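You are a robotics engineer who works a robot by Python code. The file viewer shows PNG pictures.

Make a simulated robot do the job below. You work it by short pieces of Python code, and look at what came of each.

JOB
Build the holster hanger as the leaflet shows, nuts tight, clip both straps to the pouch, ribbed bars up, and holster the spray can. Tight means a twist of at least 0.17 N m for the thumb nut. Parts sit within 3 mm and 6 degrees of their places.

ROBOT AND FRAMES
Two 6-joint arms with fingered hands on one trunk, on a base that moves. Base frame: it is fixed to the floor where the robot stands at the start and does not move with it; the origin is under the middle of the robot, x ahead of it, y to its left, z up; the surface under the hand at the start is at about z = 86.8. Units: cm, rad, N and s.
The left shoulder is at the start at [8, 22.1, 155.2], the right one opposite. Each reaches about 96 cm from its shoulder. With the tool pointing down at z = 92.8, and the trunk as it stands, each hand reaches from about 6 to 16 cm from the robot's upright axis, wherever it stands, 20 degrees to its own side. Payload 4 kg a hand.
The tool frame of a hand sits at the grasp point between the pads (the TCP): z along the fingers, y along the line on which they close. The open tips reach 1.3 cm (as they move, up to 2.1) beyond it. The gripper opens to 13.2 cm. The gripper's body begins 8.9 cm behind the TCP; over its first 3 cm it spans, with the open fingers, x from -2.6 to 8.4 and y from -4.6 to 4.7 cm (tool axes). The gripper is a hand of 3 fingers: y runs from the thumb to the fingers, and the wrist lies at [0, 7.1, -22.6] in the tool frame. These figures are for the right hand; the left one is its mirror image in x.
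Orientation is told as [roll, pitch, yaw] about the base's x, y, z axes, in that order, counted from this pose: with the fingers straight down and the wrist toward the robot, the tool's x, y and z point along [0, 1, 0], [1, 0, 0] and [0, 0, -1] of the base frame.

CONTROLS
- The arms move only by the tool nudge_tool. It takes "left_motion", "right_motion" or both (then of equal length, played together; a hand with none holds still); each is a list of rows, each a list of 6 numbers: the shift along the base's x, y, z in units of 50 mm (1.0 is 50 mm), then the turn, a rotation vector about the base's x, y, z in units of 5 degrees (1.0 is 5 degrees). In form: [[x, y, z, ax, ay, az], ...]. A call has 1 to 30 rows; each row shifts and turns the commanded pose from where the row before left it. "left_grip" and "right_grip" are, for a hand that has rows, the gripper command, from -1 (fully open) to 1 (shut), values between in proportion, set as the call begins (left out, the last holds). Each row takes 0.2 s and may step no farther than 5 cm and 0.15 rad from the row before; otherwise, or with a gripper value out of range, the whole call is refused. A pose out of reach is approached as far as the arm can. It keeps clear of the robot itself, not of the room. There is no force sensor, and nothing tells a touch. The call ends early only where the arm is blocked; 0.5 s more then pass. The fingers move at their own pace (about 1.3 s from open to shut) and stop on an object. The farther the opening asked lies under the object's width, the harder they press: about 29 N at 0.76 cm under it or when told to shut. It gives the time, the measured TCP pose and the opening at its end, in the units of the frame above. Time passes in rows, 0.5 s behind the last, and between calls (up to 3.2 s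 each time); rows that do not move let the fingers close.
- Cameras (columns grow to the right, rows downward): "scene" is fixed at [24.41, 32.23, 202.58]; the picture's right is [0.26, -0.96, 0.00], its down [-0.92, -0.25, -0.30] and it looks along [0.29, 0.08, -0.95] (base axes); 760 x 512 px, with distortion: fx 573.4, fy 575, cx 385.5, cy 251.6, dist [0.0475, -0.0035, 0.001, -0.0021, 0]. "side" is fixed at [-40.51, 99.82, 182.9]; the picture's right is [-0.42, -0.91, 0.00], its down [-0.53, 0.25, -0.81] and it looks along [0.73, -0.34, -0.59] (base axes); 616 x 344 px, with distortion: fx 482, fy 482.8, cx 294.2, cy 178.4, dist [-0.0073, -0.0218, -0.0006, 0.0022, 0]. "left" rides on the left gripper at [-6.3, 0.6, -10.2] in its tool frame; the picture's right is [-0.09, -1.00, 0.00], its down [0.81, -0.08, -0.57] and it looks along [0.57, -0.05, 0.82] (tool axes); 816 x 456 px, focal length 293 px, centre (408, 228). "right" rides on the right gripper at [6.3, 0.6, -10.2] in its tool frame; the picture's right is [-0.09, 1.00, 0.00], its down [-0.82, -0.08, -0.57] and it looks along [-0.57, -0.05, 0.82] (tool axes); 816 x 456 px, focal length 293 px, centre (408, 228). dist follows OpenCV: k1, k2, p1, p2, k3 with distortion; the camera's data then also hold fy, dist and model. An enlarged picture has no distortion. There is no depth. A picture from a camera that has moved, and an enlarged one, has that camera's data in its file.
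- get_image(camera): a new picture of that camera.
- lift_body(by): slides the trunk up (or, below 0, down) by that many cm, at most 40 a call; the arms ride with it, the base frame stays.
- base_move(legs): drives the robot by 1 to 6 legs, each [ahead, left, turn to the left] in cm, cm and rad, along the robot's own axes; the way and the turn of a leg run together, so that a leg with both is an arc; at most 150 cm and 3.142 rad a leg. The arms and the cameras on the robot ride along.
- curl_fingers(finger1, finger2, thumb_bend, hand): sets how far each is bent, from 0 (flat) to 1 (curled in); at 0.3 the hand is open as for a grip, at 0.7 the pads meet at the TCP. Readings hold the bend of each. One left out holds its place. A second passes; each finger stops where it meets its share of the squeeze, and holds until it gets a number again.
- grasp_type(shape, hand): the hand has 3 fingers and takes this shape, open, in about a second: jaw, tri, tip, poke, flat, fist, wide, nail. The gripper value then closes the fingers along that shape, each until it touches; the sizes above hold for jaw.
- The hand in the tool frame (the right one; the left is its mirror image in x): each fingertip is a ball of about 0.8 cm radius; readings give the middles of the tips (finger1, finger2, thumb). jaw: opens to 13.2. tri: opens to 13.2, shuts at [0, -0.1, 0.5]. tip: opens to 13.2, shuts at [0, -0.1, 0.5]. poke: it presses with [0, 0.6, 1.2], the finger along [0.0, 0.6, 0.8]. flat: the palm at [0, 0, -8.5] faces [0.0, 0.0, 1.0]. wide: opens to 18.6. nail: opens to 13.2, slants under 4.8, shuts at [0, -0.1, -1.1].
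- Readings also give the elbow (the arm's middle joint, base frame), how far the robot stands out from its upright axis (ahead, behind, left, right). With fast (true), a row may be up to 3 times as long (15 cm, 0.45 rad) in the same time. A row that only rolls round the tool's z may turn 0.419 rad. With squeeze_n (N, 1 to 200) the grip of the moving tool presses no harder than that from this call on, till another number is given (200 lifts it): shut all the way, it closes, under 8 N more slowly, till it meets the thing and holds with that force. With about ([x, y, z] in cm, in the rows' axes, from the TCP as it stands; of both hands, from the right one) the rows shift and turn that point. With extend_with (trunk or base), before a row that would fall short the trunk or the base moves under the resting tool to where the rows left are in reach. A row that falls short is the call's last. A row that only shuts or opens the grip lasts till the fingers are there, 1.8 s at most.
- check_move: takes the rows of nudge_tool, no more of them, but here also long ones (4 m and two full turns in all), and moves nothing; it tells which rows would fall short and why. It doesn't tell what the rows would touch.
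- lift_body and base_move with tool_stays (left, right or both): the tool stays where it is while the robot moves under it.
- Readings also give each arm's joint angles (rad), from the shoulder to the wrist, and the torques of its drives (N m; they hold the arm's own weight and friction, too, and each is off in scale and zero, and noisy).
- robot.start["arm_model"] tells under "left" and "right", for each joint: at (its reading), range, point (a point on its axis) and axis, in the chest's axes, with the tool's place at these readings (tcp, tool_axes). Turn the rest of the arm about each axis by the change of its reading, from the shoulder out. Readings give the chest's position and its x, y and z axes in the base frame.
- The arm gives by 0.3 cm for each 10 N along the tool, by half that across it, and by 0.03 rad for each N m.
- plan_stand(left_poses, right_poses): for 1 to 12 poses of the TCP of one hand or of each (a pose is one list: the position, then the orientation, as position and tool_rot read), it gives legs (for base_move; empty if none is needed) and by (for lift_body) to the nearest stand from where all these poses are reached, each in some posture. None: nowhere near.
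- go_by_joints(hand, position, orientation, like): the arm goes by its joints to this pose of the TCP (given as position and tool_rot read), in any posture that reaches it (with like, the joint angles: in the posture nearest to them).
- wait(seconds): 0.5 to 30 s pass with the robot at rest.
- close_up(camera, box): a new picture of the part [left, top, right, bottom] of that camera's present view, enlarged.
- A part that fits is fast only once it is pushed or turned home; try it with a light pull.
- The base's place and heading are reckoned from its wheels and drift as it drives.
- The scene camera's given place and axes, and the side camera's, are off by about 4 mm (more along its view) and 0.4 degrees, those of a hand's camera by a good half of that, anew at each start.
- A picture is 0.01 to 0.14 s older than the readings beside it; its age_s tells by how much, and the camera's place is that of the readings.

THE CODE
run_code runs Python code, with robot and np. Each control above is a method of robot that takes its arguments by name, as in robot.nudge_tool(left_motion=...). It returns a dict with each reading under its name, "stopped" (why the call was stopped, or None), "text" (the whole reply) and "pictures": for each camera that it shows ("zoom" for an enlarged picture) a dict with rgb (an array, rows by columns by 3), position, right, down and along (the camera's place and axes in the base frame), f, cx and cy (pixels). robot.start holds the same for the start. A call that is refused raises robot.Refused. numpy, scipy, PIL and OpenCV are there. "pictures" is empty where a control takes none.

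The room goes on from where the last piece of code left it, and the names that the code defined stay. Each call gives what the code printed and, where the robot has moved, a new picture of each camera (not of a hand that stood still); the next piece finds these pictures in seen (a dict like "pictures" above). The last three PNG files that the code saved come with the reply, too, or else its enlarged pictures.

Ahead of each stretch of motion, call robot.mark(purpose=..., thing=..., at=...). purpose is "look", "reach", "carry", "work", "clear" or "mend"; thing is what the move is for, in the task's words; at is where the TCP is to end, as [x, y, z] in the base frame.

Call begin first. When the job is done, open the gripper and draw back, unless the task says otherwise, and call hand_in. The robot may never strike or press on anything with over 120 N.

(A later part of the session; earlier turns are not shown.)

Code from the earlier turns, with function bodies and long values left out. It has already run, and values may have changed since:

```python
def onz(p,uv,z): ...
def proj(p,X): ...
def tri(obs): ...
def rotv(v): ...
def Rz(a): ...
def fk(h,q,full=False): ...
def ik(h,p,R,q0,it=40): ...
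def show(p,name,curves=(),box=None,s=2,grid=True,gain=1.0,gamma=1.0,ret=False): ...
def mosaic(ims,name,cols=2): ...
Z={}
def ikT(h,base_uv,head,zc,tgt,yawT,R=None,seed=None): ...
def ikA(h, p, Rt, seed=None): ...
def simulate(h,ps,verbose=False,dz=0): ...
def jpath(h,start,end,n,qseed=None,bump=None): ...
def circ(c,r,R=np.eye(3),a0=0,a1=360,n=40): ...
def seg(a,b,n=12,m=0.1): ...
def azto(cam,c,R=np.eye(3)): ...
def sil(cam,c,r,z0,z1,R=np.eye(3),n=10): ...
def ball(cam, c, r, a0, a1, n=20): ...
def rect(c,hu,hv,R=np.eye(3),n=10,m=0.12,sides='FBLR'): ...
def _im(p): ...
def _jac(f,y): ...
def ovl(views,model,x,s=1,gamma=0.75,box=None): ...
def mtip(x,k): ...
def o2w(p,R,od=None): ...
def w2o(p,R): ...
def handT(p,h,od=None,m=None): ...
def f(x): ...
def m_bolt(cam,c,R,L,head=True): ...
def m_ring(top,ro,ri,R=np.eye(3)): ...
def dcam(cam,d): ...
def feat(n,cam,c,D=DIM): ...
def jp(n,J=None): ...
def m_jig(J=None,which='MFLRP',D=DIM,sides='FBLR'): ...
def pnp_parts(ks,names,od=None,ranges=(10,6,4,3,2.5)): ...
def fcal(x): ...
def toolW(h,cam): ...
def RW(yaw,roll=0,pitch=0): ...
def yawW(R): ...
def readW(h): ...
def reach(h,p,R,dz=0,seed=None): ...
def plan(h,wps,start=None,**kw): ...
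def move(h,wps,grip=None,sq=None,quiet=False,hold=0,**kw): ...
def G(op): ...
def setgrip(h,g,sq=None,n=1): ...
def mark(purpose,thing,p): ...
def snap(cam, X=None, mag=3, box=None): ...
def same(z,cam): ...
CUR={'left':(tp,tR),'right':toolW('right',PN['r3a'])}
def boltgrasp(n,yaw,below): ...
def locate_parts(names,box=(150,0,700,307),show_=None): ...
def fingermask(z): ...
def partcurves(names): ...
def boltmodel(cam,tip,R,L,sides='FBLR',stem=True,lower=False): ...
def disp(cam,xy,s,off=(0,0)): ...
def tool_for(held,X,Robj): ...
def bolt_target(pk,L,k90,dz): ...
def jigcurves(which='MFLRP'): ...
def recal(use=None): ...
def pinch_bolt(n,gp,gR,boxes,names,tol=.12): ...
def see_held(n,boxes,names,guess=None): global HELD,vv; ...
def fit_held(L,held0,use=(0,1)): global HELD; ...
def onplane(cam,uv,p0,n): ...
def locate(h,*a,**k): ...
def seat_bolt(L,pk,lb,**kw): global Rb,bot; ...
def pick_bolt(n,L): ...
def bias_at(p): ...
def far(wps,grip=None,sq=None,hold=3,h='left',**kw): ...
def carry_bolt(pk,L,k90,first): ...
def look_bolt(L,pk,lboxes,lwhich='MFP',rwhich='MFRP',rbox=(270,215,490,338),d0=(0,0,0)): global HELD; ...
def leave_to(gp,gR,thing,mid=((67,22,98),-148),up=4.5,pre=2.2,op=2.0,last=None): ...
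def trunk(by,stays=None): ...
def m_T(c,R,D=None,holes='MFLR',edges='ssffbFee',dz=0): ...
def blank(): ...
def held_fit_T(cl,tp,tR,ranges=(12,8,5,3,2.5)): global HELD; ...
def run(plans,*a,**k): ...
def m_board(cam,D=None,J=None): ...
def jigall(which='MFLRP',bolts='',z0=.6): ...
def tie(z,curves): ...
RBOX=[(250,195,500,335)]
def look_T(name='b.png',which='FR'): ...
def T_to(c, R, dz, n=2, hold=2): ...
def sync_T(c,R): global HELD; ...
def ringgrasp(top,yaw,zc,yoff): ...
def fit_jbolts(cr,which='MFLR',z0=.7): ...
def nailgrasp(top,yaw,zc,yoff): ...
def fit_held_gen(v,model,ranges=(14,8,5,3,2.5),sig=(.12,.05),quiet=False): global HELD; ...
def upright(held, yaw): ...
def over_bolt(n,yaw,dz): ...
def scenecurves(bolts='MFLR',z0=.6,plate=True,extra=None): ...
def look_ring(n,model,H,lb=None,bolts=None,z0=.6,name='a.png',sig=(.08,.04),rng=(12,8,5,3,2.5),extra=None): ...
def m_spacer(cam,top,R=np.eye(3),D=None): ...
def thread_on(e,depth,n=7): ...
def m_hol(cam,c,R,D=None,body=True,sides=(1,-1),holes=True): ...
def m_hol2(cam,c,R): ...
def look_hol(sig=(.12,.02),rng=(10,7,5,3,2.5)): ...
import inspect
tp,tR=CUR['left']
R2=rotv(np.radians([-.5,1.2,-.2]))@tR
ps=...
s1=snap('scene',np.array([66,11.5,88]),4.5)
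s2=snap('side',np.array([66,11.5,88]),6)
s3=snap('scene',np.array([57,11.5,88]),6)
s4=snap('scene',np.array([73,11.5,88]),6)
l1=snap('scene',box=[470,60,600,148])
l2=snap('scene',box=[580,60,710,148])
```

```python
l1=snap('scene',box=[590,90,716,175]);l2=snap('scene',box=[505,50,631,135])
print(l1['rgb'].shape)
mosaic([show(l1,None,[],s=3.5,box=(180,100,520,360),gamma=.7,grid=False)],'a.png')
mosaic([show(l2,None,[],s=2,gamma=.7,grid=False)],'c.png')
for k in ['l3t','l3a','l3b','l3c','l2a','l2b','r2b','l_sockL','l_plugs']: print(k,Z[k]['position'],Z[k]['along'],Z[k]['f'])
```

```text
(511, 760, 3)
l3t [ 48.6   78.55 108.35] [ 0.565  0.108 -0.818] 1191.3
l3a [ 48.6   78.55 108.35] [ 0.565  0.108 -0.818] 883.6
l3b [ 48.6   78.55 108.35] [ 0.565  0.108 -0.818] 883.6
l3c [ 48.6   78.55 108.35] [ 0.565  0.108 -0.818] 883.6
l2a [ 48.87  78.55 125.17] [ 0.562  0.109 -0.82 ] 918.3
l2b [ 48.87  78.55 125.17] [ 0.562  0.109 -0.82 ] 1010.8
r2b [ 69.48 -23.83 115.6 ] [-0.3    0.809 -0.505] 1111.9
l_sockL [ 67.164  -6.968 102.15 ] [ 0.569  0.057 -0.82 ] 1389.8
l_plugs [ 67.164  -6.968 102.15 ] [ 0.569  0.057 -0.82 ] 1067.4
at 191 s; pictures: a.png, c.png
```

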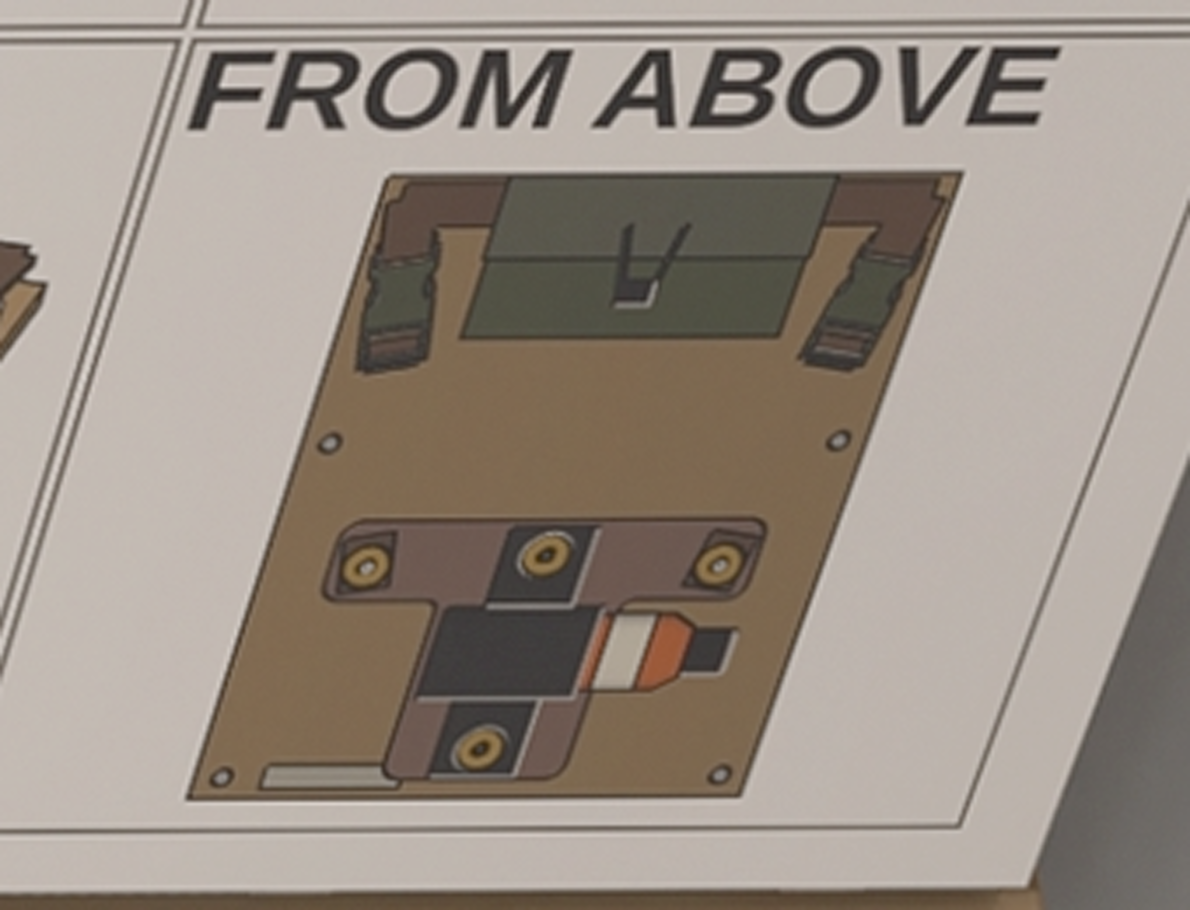

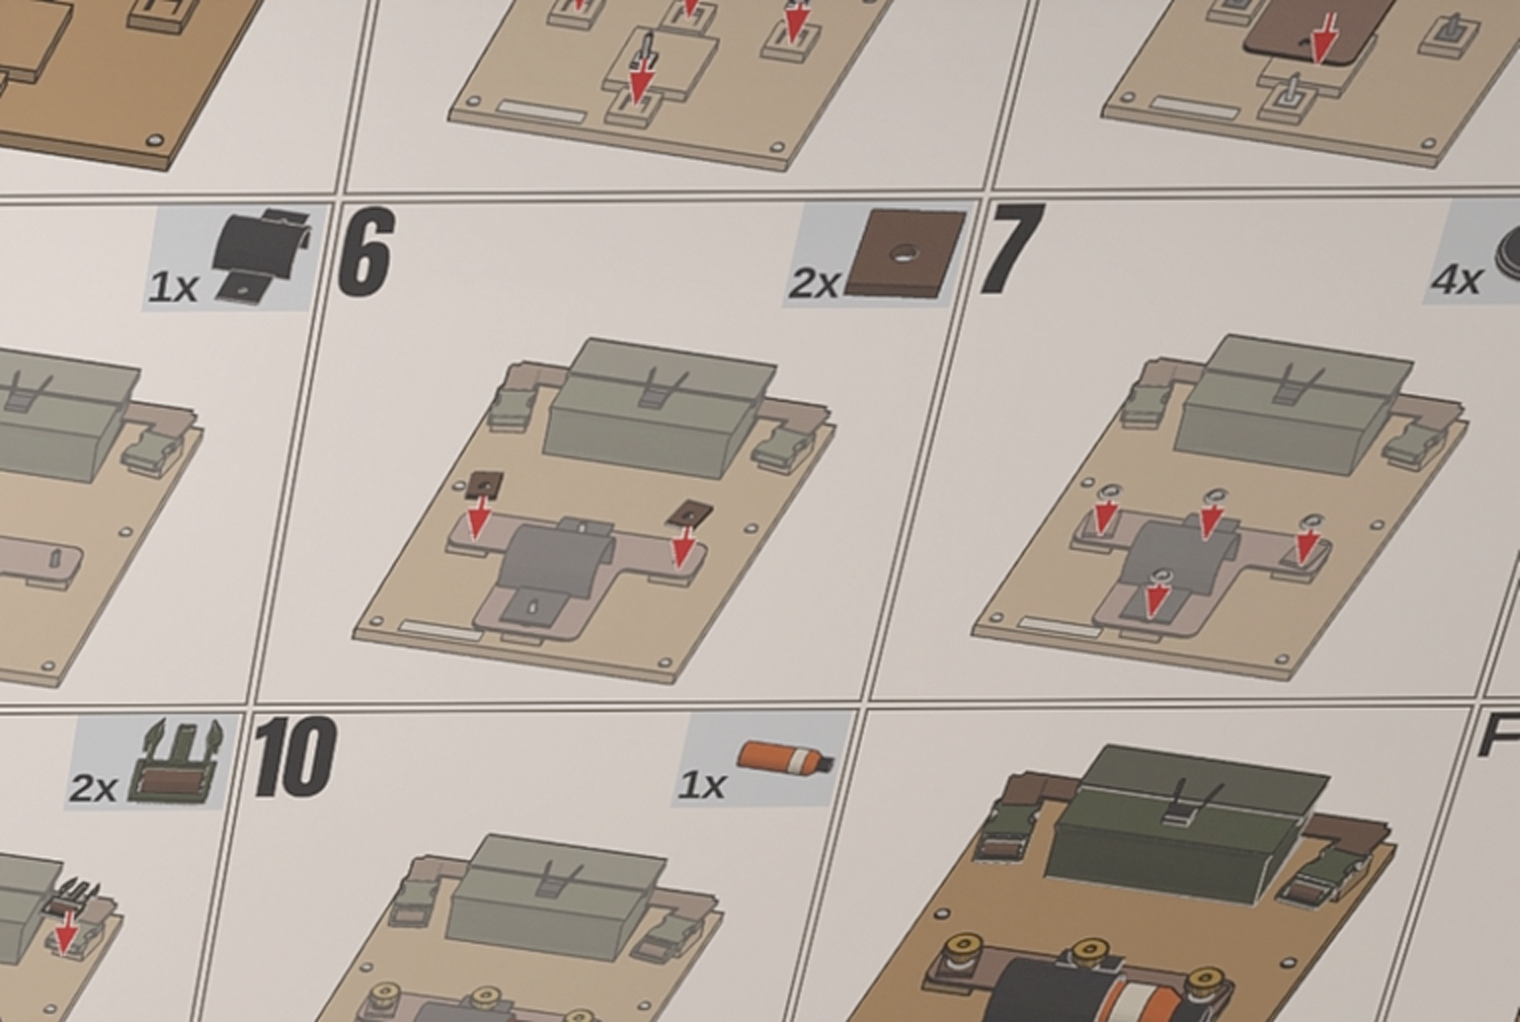

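```python
cr=locate('right',RBOX,scenecurves('R',1.2),ranges=(6,4,2.5,2))[0]
cl=locate('left',[(60,0,460,224),(356,0,756,224)],scenecurves('L',z0=.6),mask=True,ranges=(8,5,3,2.5))[0]
Z['r_sR']=same(snap('right',np.array([81,-20.5,89.5]),5),cr)
Z['r_all']=same(snap('right',box=[0,0,816,456]),cr)
Z['sc_sL']=tie(snap('scene',np.array([78,2,89]),6),scenecurves('L'))
Z['sd_sL']=tie(snap('side',np.array([76,2,89]),6),scenecurves('L'))
Z['sc_sR']=tie(snap('scene',np.array([78,-20,89]),6),scenecurves('L'))
mosaic([show(Z[k],None,[],s=1.0,gamma=.7,grid=False) for k in ('r_sR','r_all','sc_sL','sc_sR','sd_sL','l_sockL')],'a.png')
mosaic([show(Z['l_plugs'],None,[],s=2.0,gamma=.7,grid=False)],'c.png')
```

```text
fit ['211/356 med 0.33']
right pnp d [ 0.15  0.06 -0.04] [-0.07 -0.13  0.23] sd [0.01 0.01 0.01] tool [ 59.232 -31.873  92.105] yaw -172.13 tilt [-3.37 23.78] vs CUR [ 0.    0.01 -0.01]
fit ['34/356 med 0.15', '32/356 med 0.09']
left pnp d [ 0.03  0.07 -0.13] [-0.03  0.08  0.3 ] sd [0.02 0.02 0.01] tool [61.154 -9.031 91.267] yaw -179.66 tilt [-2.15  0.19] vs CUR [ 0. -0. -0.]
   actual-cmd [ 0.18  0.46 -0.07] [ 0.13 -0.03 -0.08]
at 191 s; pictures: b.png, a.png, c.png
```

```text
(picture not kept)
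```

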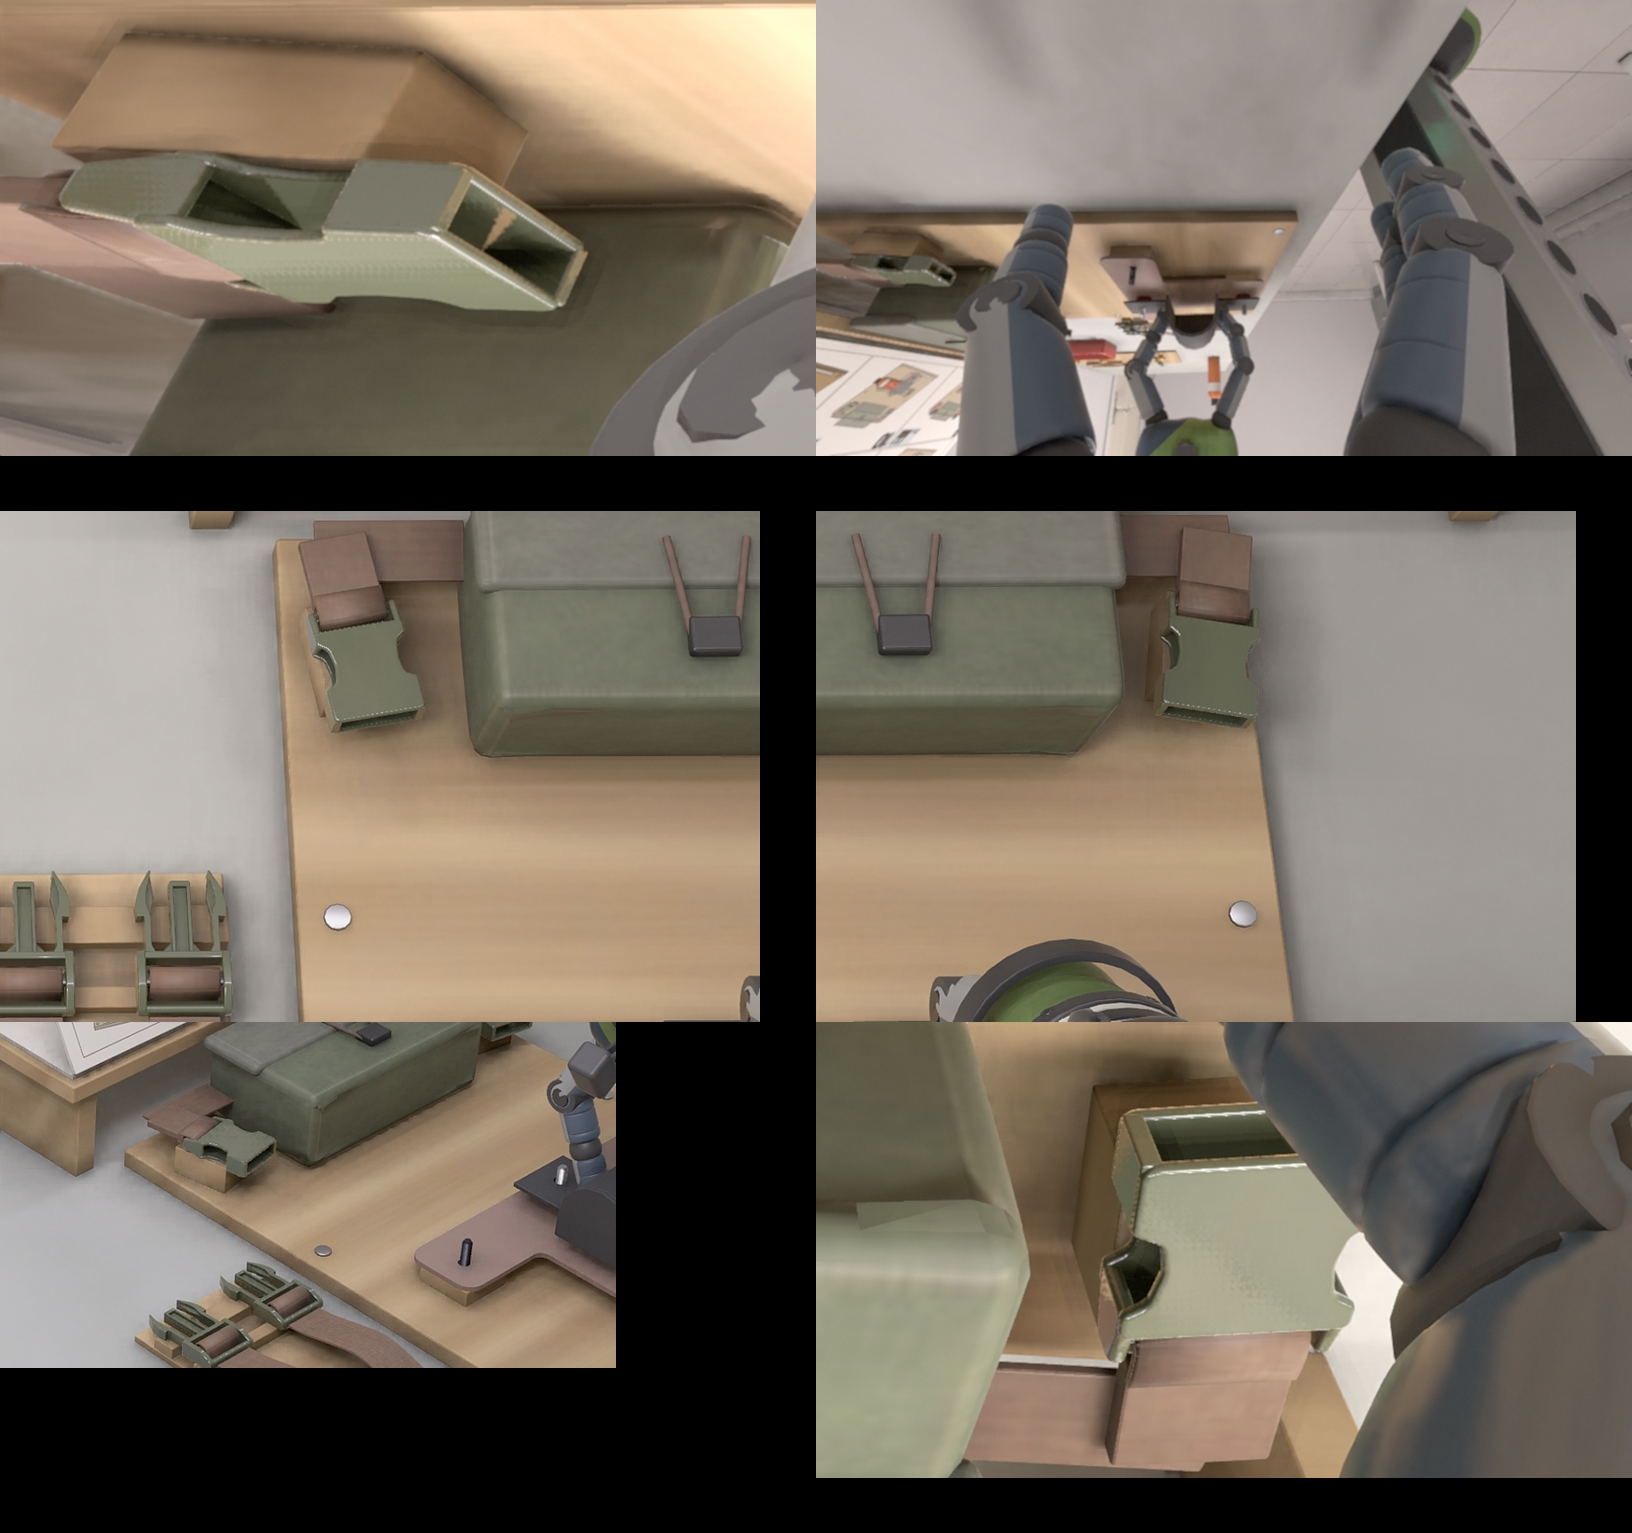

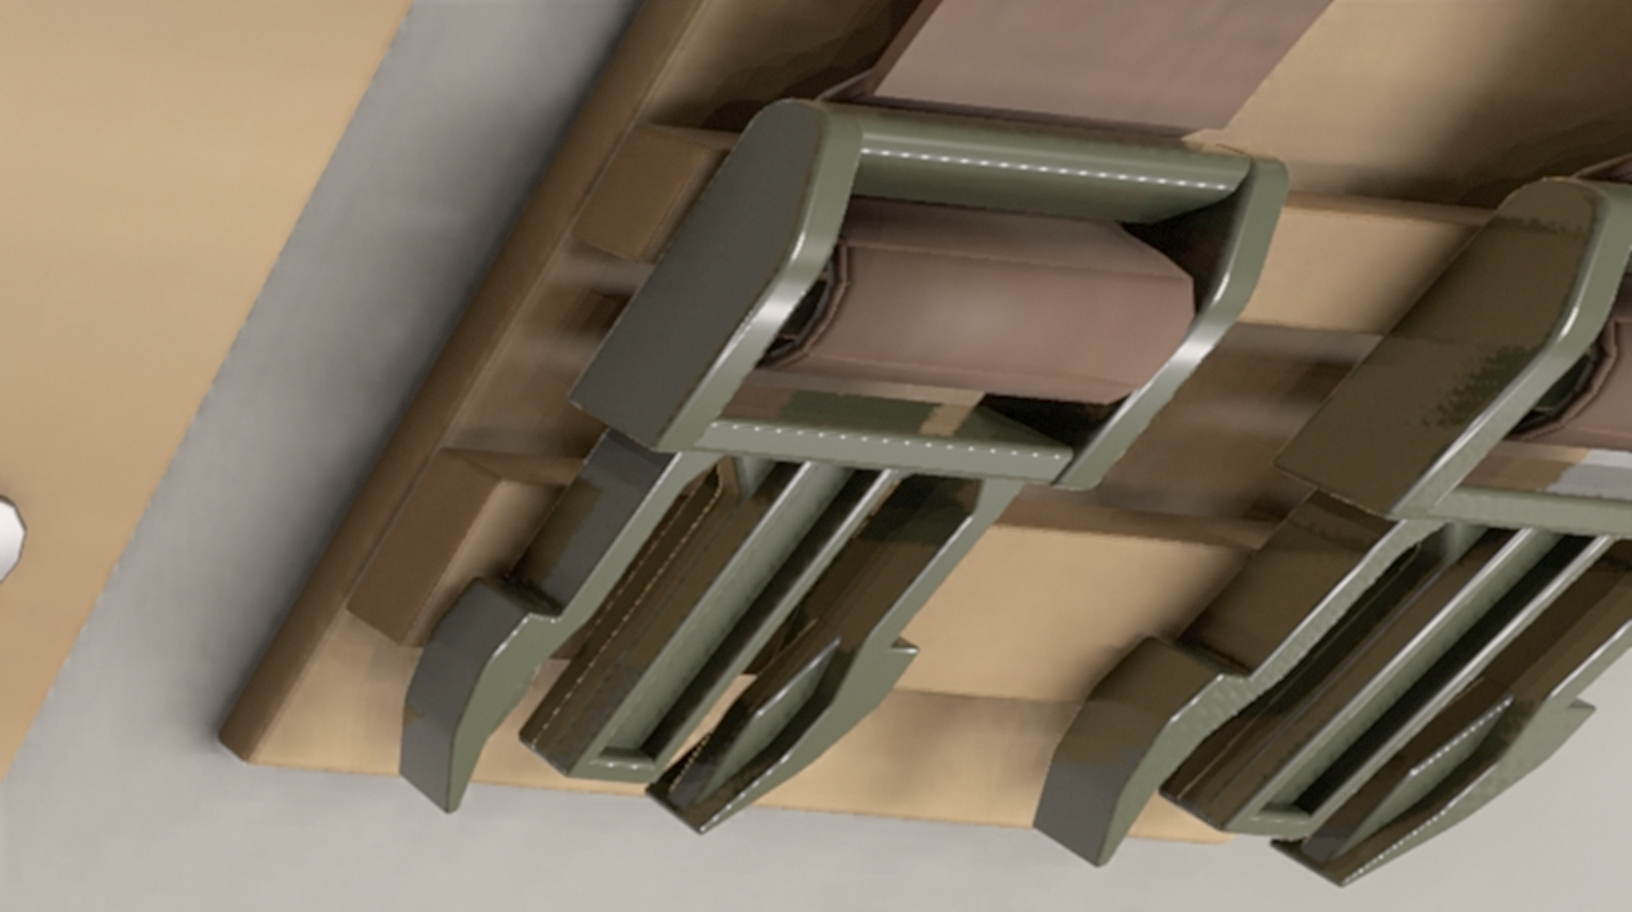

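```python
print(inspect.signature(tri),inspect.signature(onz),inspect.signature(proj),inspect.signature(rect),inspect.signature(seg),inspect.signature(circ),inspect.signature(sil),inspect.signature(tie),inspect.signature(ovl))
mosaic([show(Z['r_sR'],None,[],s=2.5,box=(320,120,620,340),gamma=.7),show(Z['sc_sR'],None,[],s=4,box=(310,80,480,230),gamma=.7),
        show(Z['sc_sL'],None,[],s=4,box=(280,80,450,230),gamma=.7),show(Z['sd_sL'],None,[],s=5,box=(150,80,300,190),gamma=.7)],'a.png')
mosaic([show(Z['l_sockL'],None,[],s=3,box=(240,40,560,360),gamma=.7)],'c.png')
```

```text
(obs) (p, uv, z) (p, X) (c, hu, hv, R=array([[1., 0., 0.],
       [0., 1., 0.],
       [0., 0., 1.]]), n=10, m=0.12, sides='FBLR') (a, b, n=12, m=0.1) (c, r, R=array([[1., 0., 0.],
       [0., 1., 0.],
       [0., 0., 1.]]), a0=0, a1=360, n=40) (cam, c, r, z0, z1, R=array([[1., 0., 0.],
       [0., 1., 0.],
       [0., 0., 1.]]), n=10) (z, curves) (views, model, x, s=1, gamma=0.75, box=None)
at 191 s; pictures: a.png, c.png
```

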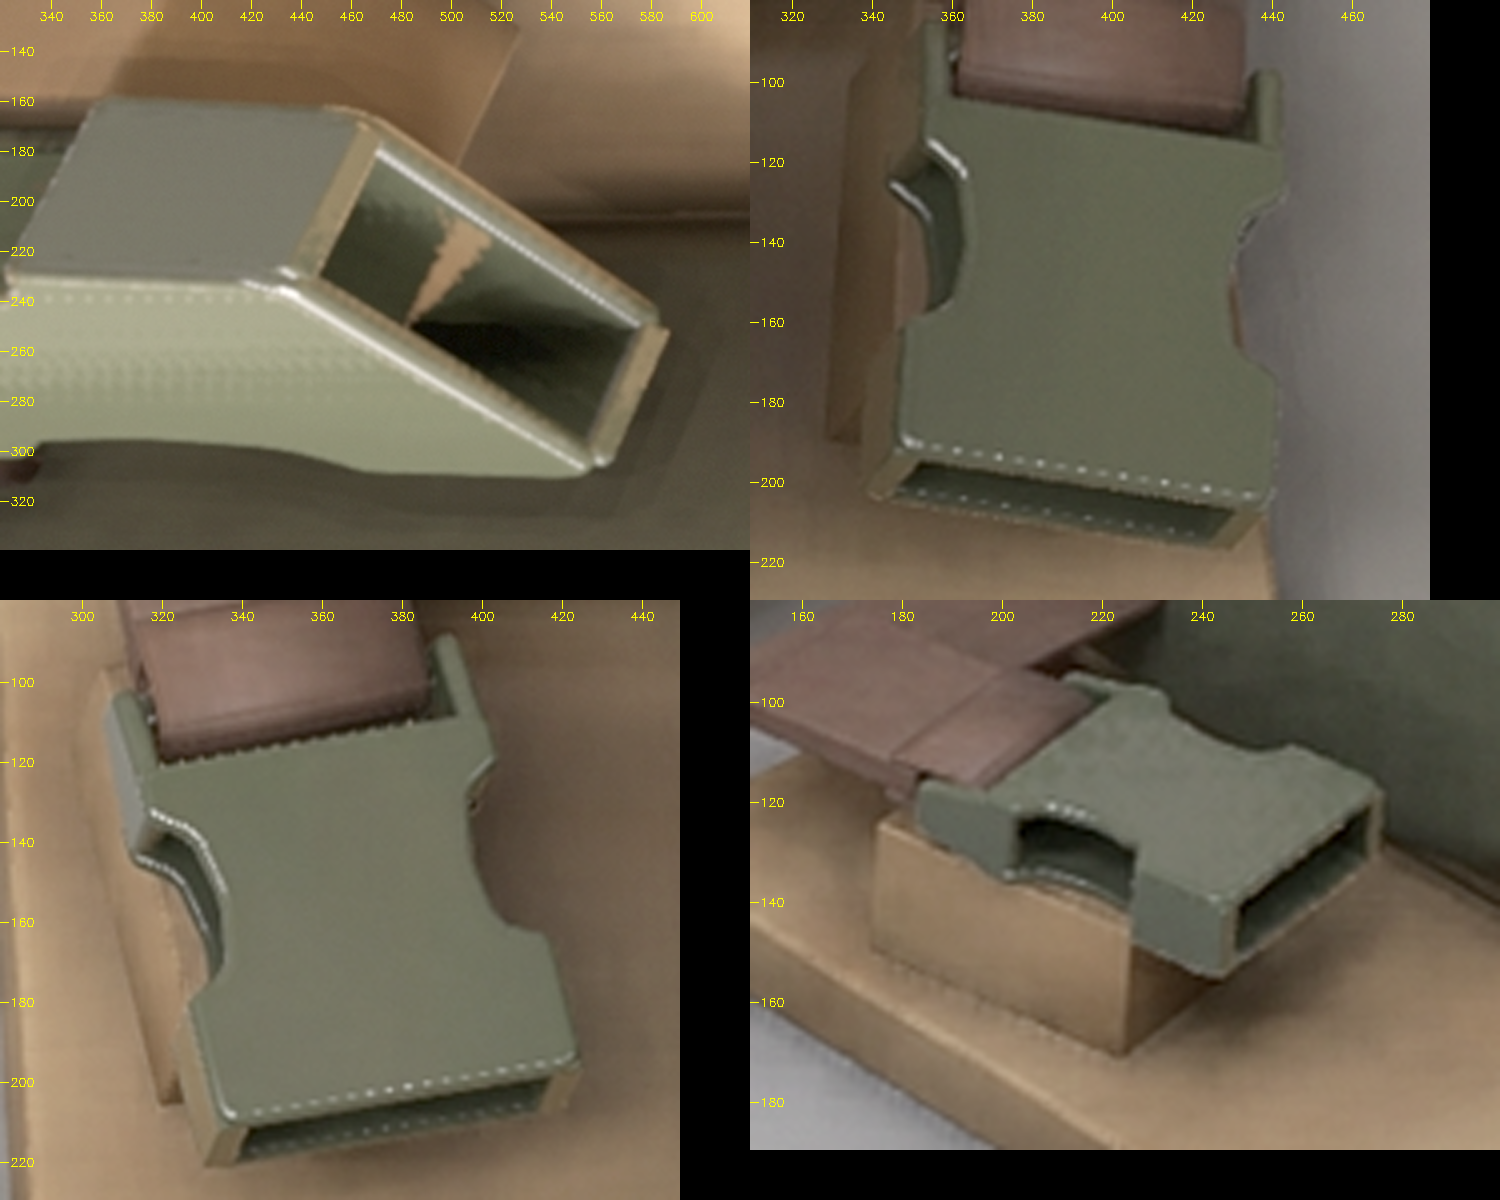

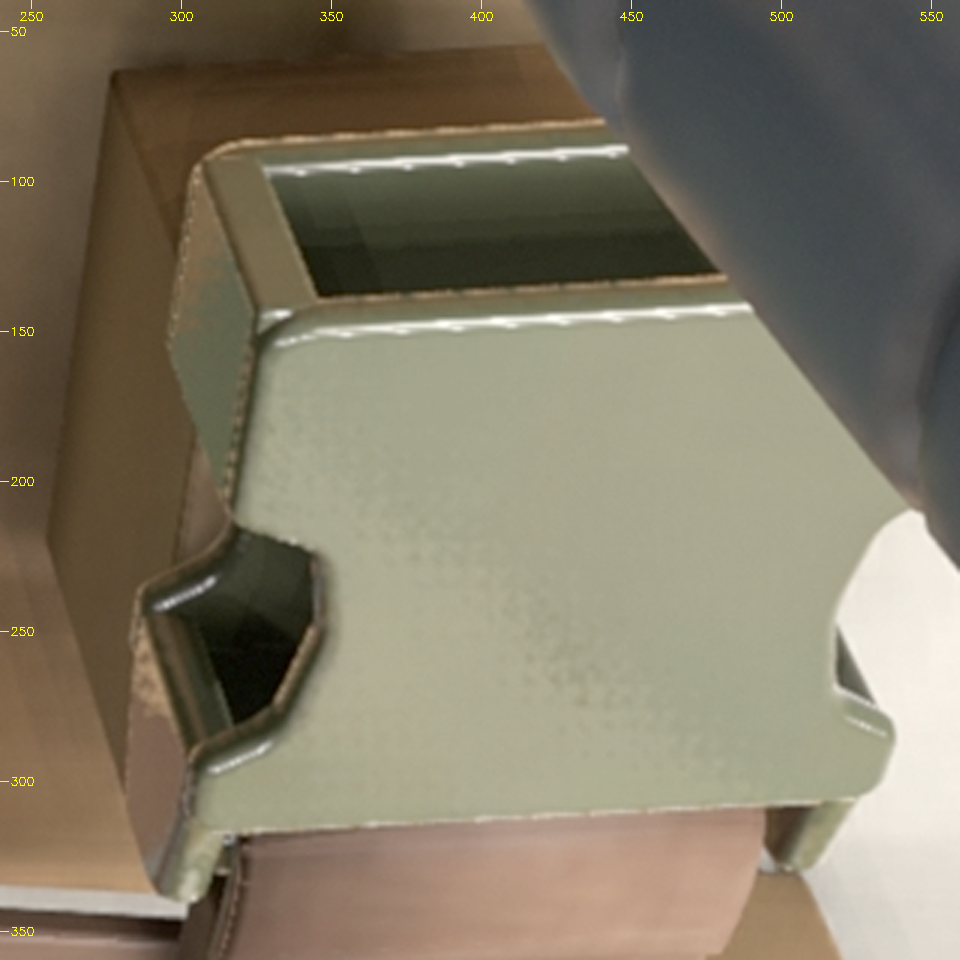

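```python
A,B=Z['r_sR'],Z['sc_sR']
print('R mouth inner: top right',tri([(A,(446.5,231)),(B,(432,206.5))]),'top left',tri([(A,(556,296)),(B,(352,194.5))]))
print('bottom right',tri([(A,(470,175)),(B,(425,215))]),'bottom left',tri([(A,(580,248)),(B,(344.5,203))]))
A,B,C=Z['sc_sL'],Z['sd_sL'],Z['l_sockL']
print('L top right',tri([(A,(418,198)),(B,(273,121.5)),(C,(345,138))]),'top left',tri([(A,(341.5,211)),(B,(247,141))]))
print('L bottom right',tri([(A,(414,207)),(B,(273,131)),(C,(326,92))]),'bottom left',tri([(A,(338,219.5)),(B,(247,151))]))
print('L rear top right',tri([(A,(394,108.5)),(C,(320,317))]),'rear top left',tri([(A,(320,121)),(C,(512,307))]))
print('block corner',tri([(A,(320,206)),(B,(224.5,170.5))]), onz(C,(277,64),87.2),onz(C,(255,222),87.2))
Z['sc_st']=tie(snap('scene',np.array([64,8,88]),5),scenecurves('L'));Z['sd_st']=tie(snap('side',np.array([64,8,88]),6),scenecurves('L'))
mosaic([show(Z['sc_st'],None,[],s=3,box=(170,0,430,511),gamma=.7)],'a.png')
mosaic([show(Z['sd_st'],None,[],s=3.5,box=(20,40,480,330),gamma=.7)],'c.png')
```

```text
R mouth inner: top right (array([ 79.396, -21.659,  90.06 ]), [0.01, 0.01]) top left (array([ 79.876, -18.938,  90.03 ]), [0.005, 0.005])
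bottom right (array([ 79.417, -21.715,  89.226]), [0.021, 0.021]) bottom left (array([ 79.869, -18.934,  89.236]), [0.029, 0.029])
L top right (array([79.868,  0.739, 89.947]), [0.029, 0.032, 0.02]) top left (array([79.357,  3.438, 90.002]), [0.026, 0.026])
L bottom right (array([79.825,  0.712, 89.239]), [0.028, 0.021, 0.025]) bottom left (array([79.297,  3.45 , 89.349]), [0.038, 0.038])
L rear top right (array([83.255,  1.391, 90.136]), [0.006, 0.006]) rear top left (array([82.81 ,  4.025, 90.109]), [0.024, 0.024])
block corner (array([80.667,  3.698, 87.362]), [0.027, 0.027]) [81.275  1.006 87.2  ] [84.825  1.63  87.2  ]
at 191 s; pictures: a.png, c.png
```

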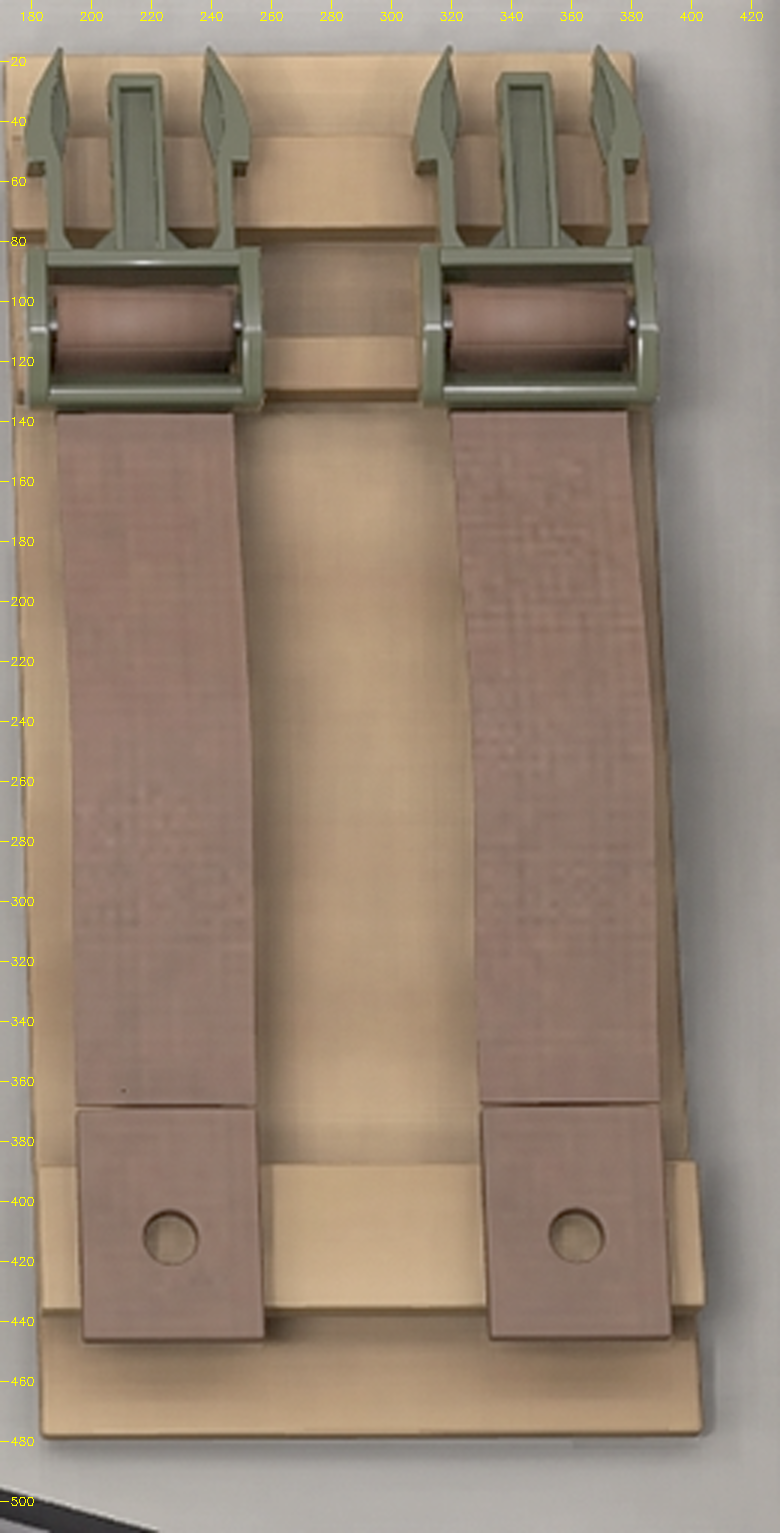

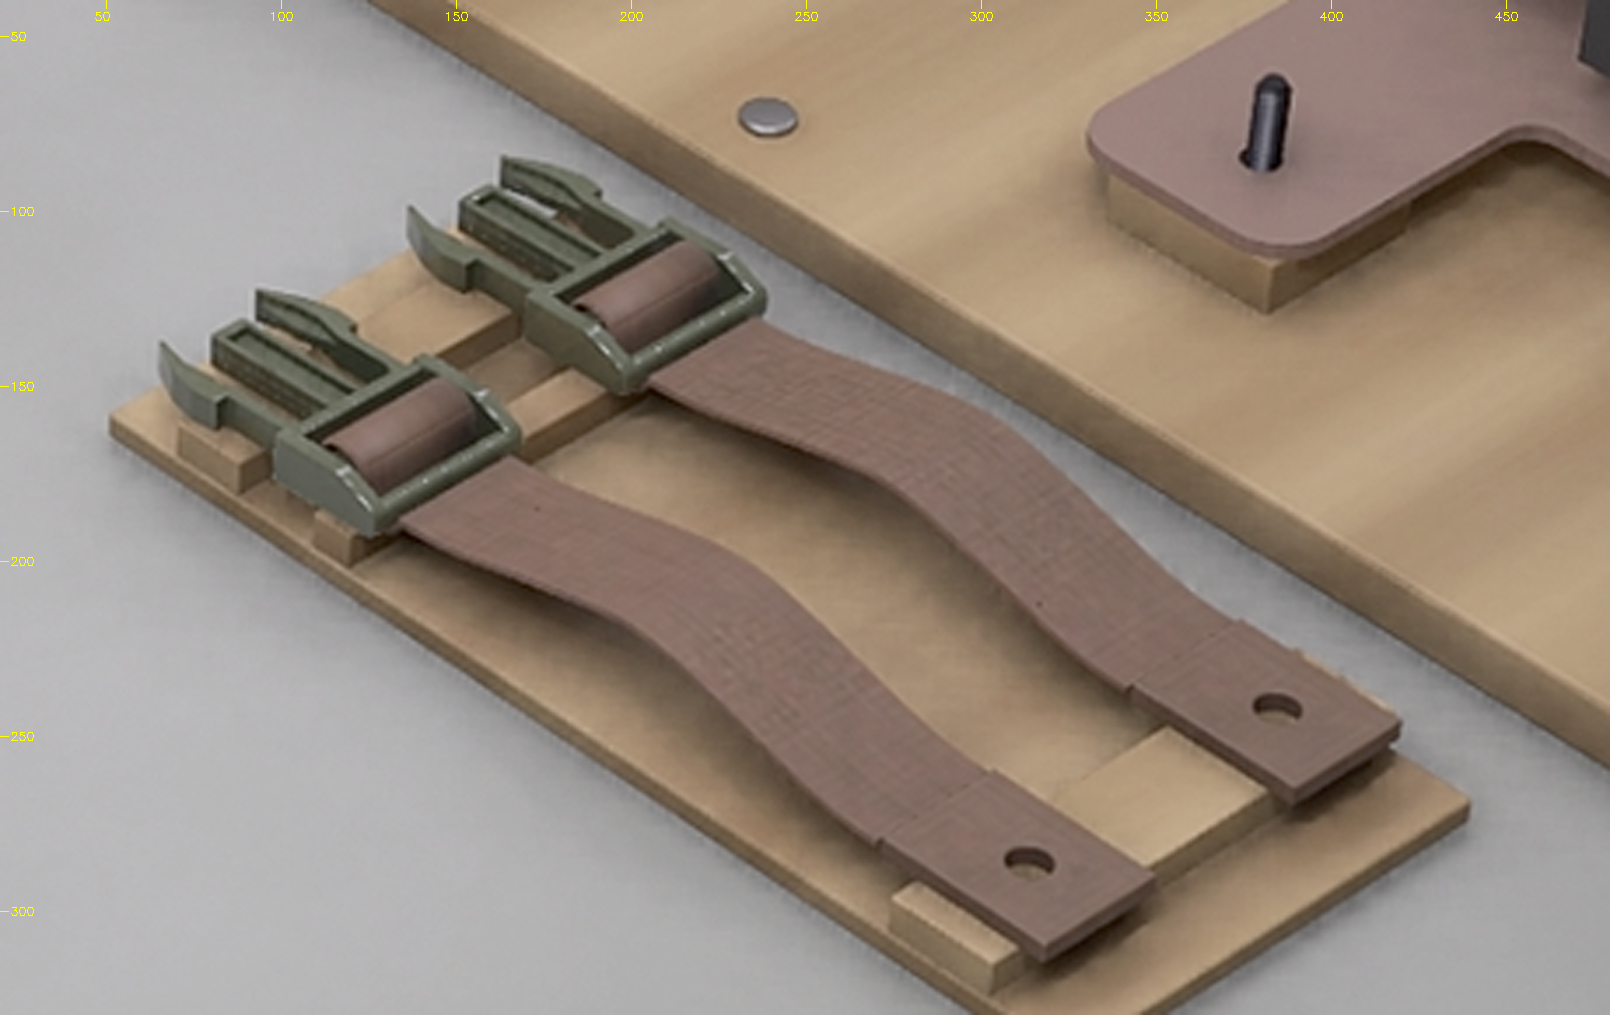

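```python
A,B=Z['sc_st'],Z['sd_st']
P={'holeA':((226.5,412),(313.7,285.7)),'holeB':((362,411.3),(384.7,241.7)),
'tabA nl':((196.5,445.5),(318,310.5)),'tabA nr':((257.5,445),(349.5,291)),'tabA fl':((195,369.5),(270.5,279)),'tabA fr':((256,369),(302,259.5)),
'tabB nl':((332.5,444.5),(389,265)),'tabB nr':((393.5,444.5),(419.5,245.5)),'tabB fl':((329.5,368.5),(341.5,235)),'tabB fr':((390,368),(373.5,216.5)),
'rail nl':((183.5,434.5),(303.5,316)),'rail fl':((182.5,388),(274.5,296)),
'board nl far':((171,18),(51,158)),'board nr':((403,477),(439.5,268.5)),
'prongA l':((190,15.5),(66,137.5)),'prongA r':((239.5,15.5),(93,122.5)),'prongB l':((320,15),(137,98.5)),'prongB r':((369.5,15),(163,84.5)),
'frameA fl':((179,83.5),(99,162)),'frameB fl':((310,82.5),(170.5,122.5)),'webA l':((188.5,137),(134.5,189)),'webA r':((247.5,137),(164,170.5))}
SP={}
for k,(a,b) in P.items():
    SP[k],e=tri([(A,a),(B,b)]);print(k,SP[k],e[0])
# arch of the webbing
for uv in [(150,196),(170,205),(190,213),(205,222),(220,235),(240,255),(260,273)]: print(onplane(B,uv,np.array([60,SP['webA l'][1],88]),np.array([0,1,0])))
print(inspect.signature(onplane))
```

```text
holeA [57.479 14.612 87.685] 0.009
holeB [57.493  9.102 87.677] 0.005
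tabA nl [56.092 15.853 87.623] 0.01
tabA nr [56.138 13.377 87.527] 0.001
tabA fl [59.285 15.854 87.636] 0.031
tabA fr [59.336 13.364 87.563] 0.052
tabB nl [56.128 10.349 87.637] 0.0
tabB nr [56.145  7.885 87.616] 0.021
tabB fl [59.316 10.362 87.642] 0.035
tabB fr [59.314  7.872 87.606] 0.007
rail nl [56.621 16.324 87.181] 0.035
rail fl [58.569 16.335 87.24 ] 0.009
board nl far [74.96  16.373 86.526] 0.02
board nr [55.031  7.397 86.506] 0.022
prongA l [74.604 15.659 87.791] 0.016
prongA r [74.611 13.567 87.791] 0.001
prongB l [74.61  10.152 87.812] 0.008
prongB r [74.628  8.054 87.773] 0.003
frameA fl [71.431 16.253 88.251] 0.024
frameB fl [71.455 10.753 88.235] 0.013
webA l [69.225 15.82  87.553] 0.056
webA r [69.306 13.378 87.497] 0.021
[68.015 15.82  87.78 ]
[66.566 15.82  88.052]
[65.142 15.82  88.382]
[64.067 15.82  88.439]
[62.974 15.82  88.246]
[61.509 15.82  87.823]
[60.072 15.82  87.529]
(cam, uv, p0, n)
at 191 s; pictures: none, as the robot has not moved
```

```python
SK={'L':(np.array([79.59,2.08,89.63]),10.),'R':(np.array([79.64,-20.31,89.64]),-10.)}
print(reach('left',np.array([57.5,9.1,87.]),RW(-90),0))
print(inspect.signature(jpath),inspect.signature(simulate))
r=robot.start; print({k:(v['range']) for k,v in r['arm_model']['left'].items() if isinstance(v,dict) and 'range' in v} if isinstance(r['arm_model']['left'],dict) else r['arm_model']['left'])
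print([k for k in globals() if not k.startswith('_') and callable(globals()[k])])
```

```text
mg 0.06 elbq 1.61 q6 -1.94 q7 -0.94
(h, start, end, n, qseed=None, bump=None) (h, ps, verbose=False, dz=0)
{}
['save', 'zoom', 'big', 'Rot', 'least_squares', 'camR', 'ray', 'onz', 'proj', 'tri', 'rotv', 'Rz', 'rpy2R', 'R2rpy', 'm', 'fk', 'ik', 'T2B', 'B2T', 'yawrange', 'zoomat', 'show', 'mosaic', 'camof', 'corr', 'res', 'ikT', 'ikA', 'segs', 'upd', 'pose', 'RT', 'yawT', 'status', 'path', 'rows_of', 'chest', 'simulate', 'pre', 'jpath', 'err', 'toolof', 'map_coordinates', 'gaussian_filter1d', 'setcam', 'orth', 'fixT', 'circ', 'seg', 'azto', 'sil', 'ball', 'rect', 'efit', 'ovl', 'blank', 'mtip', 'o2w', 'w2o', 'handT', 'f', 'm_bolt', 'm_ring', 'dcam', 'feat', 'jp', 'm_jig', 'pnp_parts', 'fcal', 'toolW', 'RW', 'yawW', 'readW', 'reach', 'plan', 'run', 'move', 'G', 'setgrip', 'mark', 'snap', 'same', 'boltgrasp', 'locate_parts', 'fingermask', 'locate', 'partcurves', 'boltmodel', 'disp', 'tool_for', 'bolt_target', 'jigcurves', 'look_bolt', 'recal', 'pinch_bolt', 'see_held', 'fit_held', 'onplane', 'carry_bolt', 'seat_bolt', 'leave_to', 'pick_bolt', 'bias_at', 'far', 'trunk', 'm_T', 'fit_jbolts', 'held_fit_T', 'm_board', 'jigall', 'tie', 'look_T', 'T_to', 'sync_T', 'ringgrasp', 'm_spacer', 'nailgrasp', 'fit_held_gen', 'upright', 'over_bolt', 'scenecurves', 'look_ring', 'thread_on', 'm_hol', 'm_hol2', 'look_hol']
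at 191 s; pictures: none, as the robot has not moved
```

```python
am=robot.start['arm_model']['left'];print(type(am), am.keys() if isinstance(am,dict) else '')
try:
    for j in am['joints']: print(j['range'])
except Exception as e: print(e)
import dis
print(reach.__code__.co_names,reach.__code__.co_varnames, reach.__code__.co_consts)
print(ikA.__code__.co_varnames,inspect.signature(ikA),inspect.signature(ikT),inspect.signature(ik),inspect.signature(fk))
for h in('left','right'):
  for yaw in(-90,90):
    for p in([57.5,14.6,87],[57.5,9.1,87],[57.5,9.1,104],[66,-.3,88.5],[74,1,104],[66,-17.9,88.5],[74,-19.5,104]):
        print(h,yaw,p,[reach(h,np.array(p,float),RW(yaw),dz) for dz in(-10,0,5)])
```

```text
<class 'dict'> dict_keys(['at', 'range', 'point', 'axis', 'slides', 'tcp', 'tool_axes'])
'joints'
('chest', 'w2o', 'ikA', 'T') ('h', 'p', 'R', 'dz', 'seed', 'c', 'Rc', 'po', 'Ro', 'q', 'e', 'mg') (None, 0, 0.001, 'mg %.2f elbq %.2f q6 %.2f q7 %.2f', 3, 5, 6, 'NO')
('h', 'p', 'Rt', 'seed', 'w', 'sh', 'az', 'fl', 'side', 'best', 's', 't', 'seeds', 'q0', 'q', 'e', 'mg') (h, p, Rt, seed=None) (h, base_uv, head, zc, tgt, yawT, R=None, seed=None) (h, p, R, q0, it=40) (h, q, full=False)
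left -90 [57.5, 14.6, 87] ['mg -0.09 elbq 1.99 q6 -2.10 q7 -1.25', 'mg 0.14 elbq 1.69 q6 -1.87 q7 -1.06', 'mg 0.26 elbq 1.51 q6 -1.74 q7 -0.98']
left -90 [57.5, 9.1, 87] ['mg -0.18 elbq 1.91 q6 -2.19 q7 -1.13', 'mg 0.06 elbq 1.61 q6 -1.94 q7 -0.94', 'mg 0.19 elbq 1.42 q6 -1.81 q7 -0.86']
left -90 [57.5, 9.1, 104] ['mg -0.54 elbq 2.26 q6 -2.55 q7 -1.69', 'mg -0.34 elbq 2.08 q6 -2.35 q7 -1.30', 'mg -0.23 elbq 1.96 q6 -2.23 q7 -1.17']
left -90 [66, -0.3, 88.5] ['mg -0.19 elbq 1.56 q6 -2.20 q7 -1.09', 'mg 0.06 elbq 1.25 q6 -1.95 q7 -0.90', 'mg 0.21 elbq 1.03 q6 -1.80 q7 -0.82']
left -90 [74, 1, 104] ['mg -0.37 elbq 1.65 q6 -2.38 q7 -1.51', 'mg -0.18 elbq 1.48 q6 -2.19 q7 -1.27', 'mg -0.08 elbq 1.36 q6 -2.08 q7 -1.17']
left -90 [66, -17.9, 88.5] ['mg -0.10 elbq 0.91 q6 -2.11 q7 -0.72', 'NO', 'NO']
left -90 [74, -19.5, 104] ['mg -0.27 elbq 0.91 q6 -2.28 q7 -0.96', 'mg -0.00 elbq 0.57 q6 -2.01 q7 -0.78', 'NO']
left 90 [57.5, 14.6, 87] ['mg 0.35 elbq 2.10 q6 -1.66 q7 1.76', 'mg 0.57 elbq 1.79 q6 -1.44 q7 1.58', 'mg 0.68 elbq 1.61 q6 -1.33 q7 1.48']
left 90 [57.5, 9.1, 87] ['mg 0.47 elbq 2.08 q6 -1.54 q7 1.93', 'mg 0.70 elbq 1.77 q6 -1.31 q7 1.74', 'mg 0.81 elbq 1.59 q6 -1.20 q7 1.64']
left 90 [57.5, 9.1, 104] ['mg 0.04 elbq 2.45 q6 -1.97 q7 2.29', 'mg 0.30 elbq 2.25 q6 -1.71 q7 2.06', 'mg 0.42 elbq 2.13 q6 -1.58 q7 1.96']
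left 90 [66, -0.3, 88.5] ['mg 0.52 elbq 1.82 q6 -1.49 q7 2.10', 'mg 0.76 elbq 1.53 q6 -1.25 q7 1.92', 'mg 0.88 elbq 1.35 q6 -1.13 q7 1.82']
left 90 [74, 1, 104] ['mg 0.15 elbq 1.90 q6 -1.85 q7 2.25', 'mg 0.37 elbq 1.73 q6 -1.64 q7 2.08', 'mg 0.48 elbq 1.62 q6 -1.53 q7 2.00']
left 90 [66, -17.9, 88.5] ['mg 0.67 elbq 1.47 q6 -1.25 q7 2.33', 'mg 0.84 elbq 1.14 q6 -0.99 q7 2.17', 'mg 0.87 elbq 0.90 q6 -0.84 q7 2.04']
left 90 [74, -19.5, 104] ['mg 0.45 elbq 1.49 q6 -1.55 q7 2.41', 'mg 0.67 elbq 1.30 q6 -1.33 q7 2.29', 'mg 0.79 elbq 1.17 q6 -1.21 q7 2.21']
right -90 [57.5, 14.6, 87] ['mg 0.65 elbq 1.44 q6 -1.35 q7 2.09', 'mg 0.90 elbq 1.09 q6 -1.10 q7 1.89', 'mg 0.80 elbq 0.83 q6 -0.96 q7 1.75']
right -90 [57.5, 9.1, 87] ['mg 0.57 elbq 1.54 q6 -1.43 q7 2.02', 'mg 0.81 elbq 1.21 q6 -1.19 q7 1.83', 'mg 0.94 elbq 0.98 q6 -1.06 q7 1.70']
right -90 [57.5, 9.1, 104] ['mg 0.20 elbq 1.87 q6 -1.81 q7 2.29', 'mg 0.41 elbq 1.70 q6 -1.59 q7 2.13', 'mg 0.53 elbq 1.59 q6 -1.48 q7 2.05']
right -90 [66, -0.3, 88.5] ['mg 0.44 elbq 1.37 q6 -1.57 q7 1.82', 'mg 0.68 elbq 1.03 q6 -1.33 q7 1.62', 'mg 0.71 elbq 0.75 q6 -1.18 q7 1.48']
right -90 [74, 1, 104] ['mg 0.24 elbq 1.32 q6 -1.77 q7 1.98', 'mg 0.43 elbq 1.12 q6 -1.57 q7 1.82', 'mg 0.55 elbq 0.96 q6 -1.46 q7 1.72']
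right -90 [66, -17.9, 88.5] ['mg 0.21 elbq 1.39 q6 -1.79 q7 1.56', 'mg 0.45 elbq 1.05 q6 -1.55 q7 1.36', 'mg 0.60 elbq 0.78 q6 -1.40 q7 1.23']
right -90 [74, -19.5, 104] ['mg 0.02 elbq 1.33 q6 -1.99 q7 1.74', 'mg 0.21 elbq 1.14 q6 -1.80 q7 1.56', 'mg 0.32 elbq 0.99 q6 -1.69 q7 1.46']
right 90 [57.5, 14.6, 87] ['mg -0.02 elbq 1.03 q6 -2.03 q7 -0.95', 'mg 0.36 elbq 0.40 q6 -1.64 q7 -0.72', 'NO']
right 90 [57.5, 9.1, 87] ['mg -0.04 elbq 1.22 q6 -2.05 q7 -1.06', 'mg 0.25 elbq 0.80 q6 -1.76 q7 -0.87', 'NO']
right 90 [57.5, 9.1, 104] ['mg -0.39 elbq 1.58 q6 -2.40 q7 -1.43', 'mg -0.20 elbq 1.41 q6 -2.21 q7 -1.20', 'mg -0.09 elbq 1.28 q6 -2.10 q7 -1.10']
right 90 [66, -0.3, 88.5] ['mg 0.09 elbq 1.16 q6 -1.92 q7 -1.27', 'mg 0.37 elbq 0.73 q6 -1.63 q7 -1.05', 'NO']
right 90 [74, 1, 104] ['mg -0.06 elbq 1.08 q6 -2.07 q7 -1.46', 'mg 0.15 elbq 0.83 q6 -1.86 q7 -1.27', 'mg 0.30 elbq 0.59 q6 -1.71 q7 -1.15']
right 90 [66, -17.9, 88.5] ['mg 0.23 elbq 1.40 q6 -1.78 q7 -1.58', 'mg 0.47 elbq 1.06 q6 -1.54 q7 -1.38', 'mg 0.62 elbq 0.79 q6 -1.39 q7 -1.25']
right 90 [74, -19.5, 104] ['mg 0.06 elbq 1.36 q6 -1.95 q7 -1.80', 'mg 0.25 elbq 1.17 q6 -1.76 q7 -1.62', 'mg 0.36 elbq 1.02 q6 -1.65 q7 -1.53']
at 191 s; pictures: none, as the robot has not moved
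```

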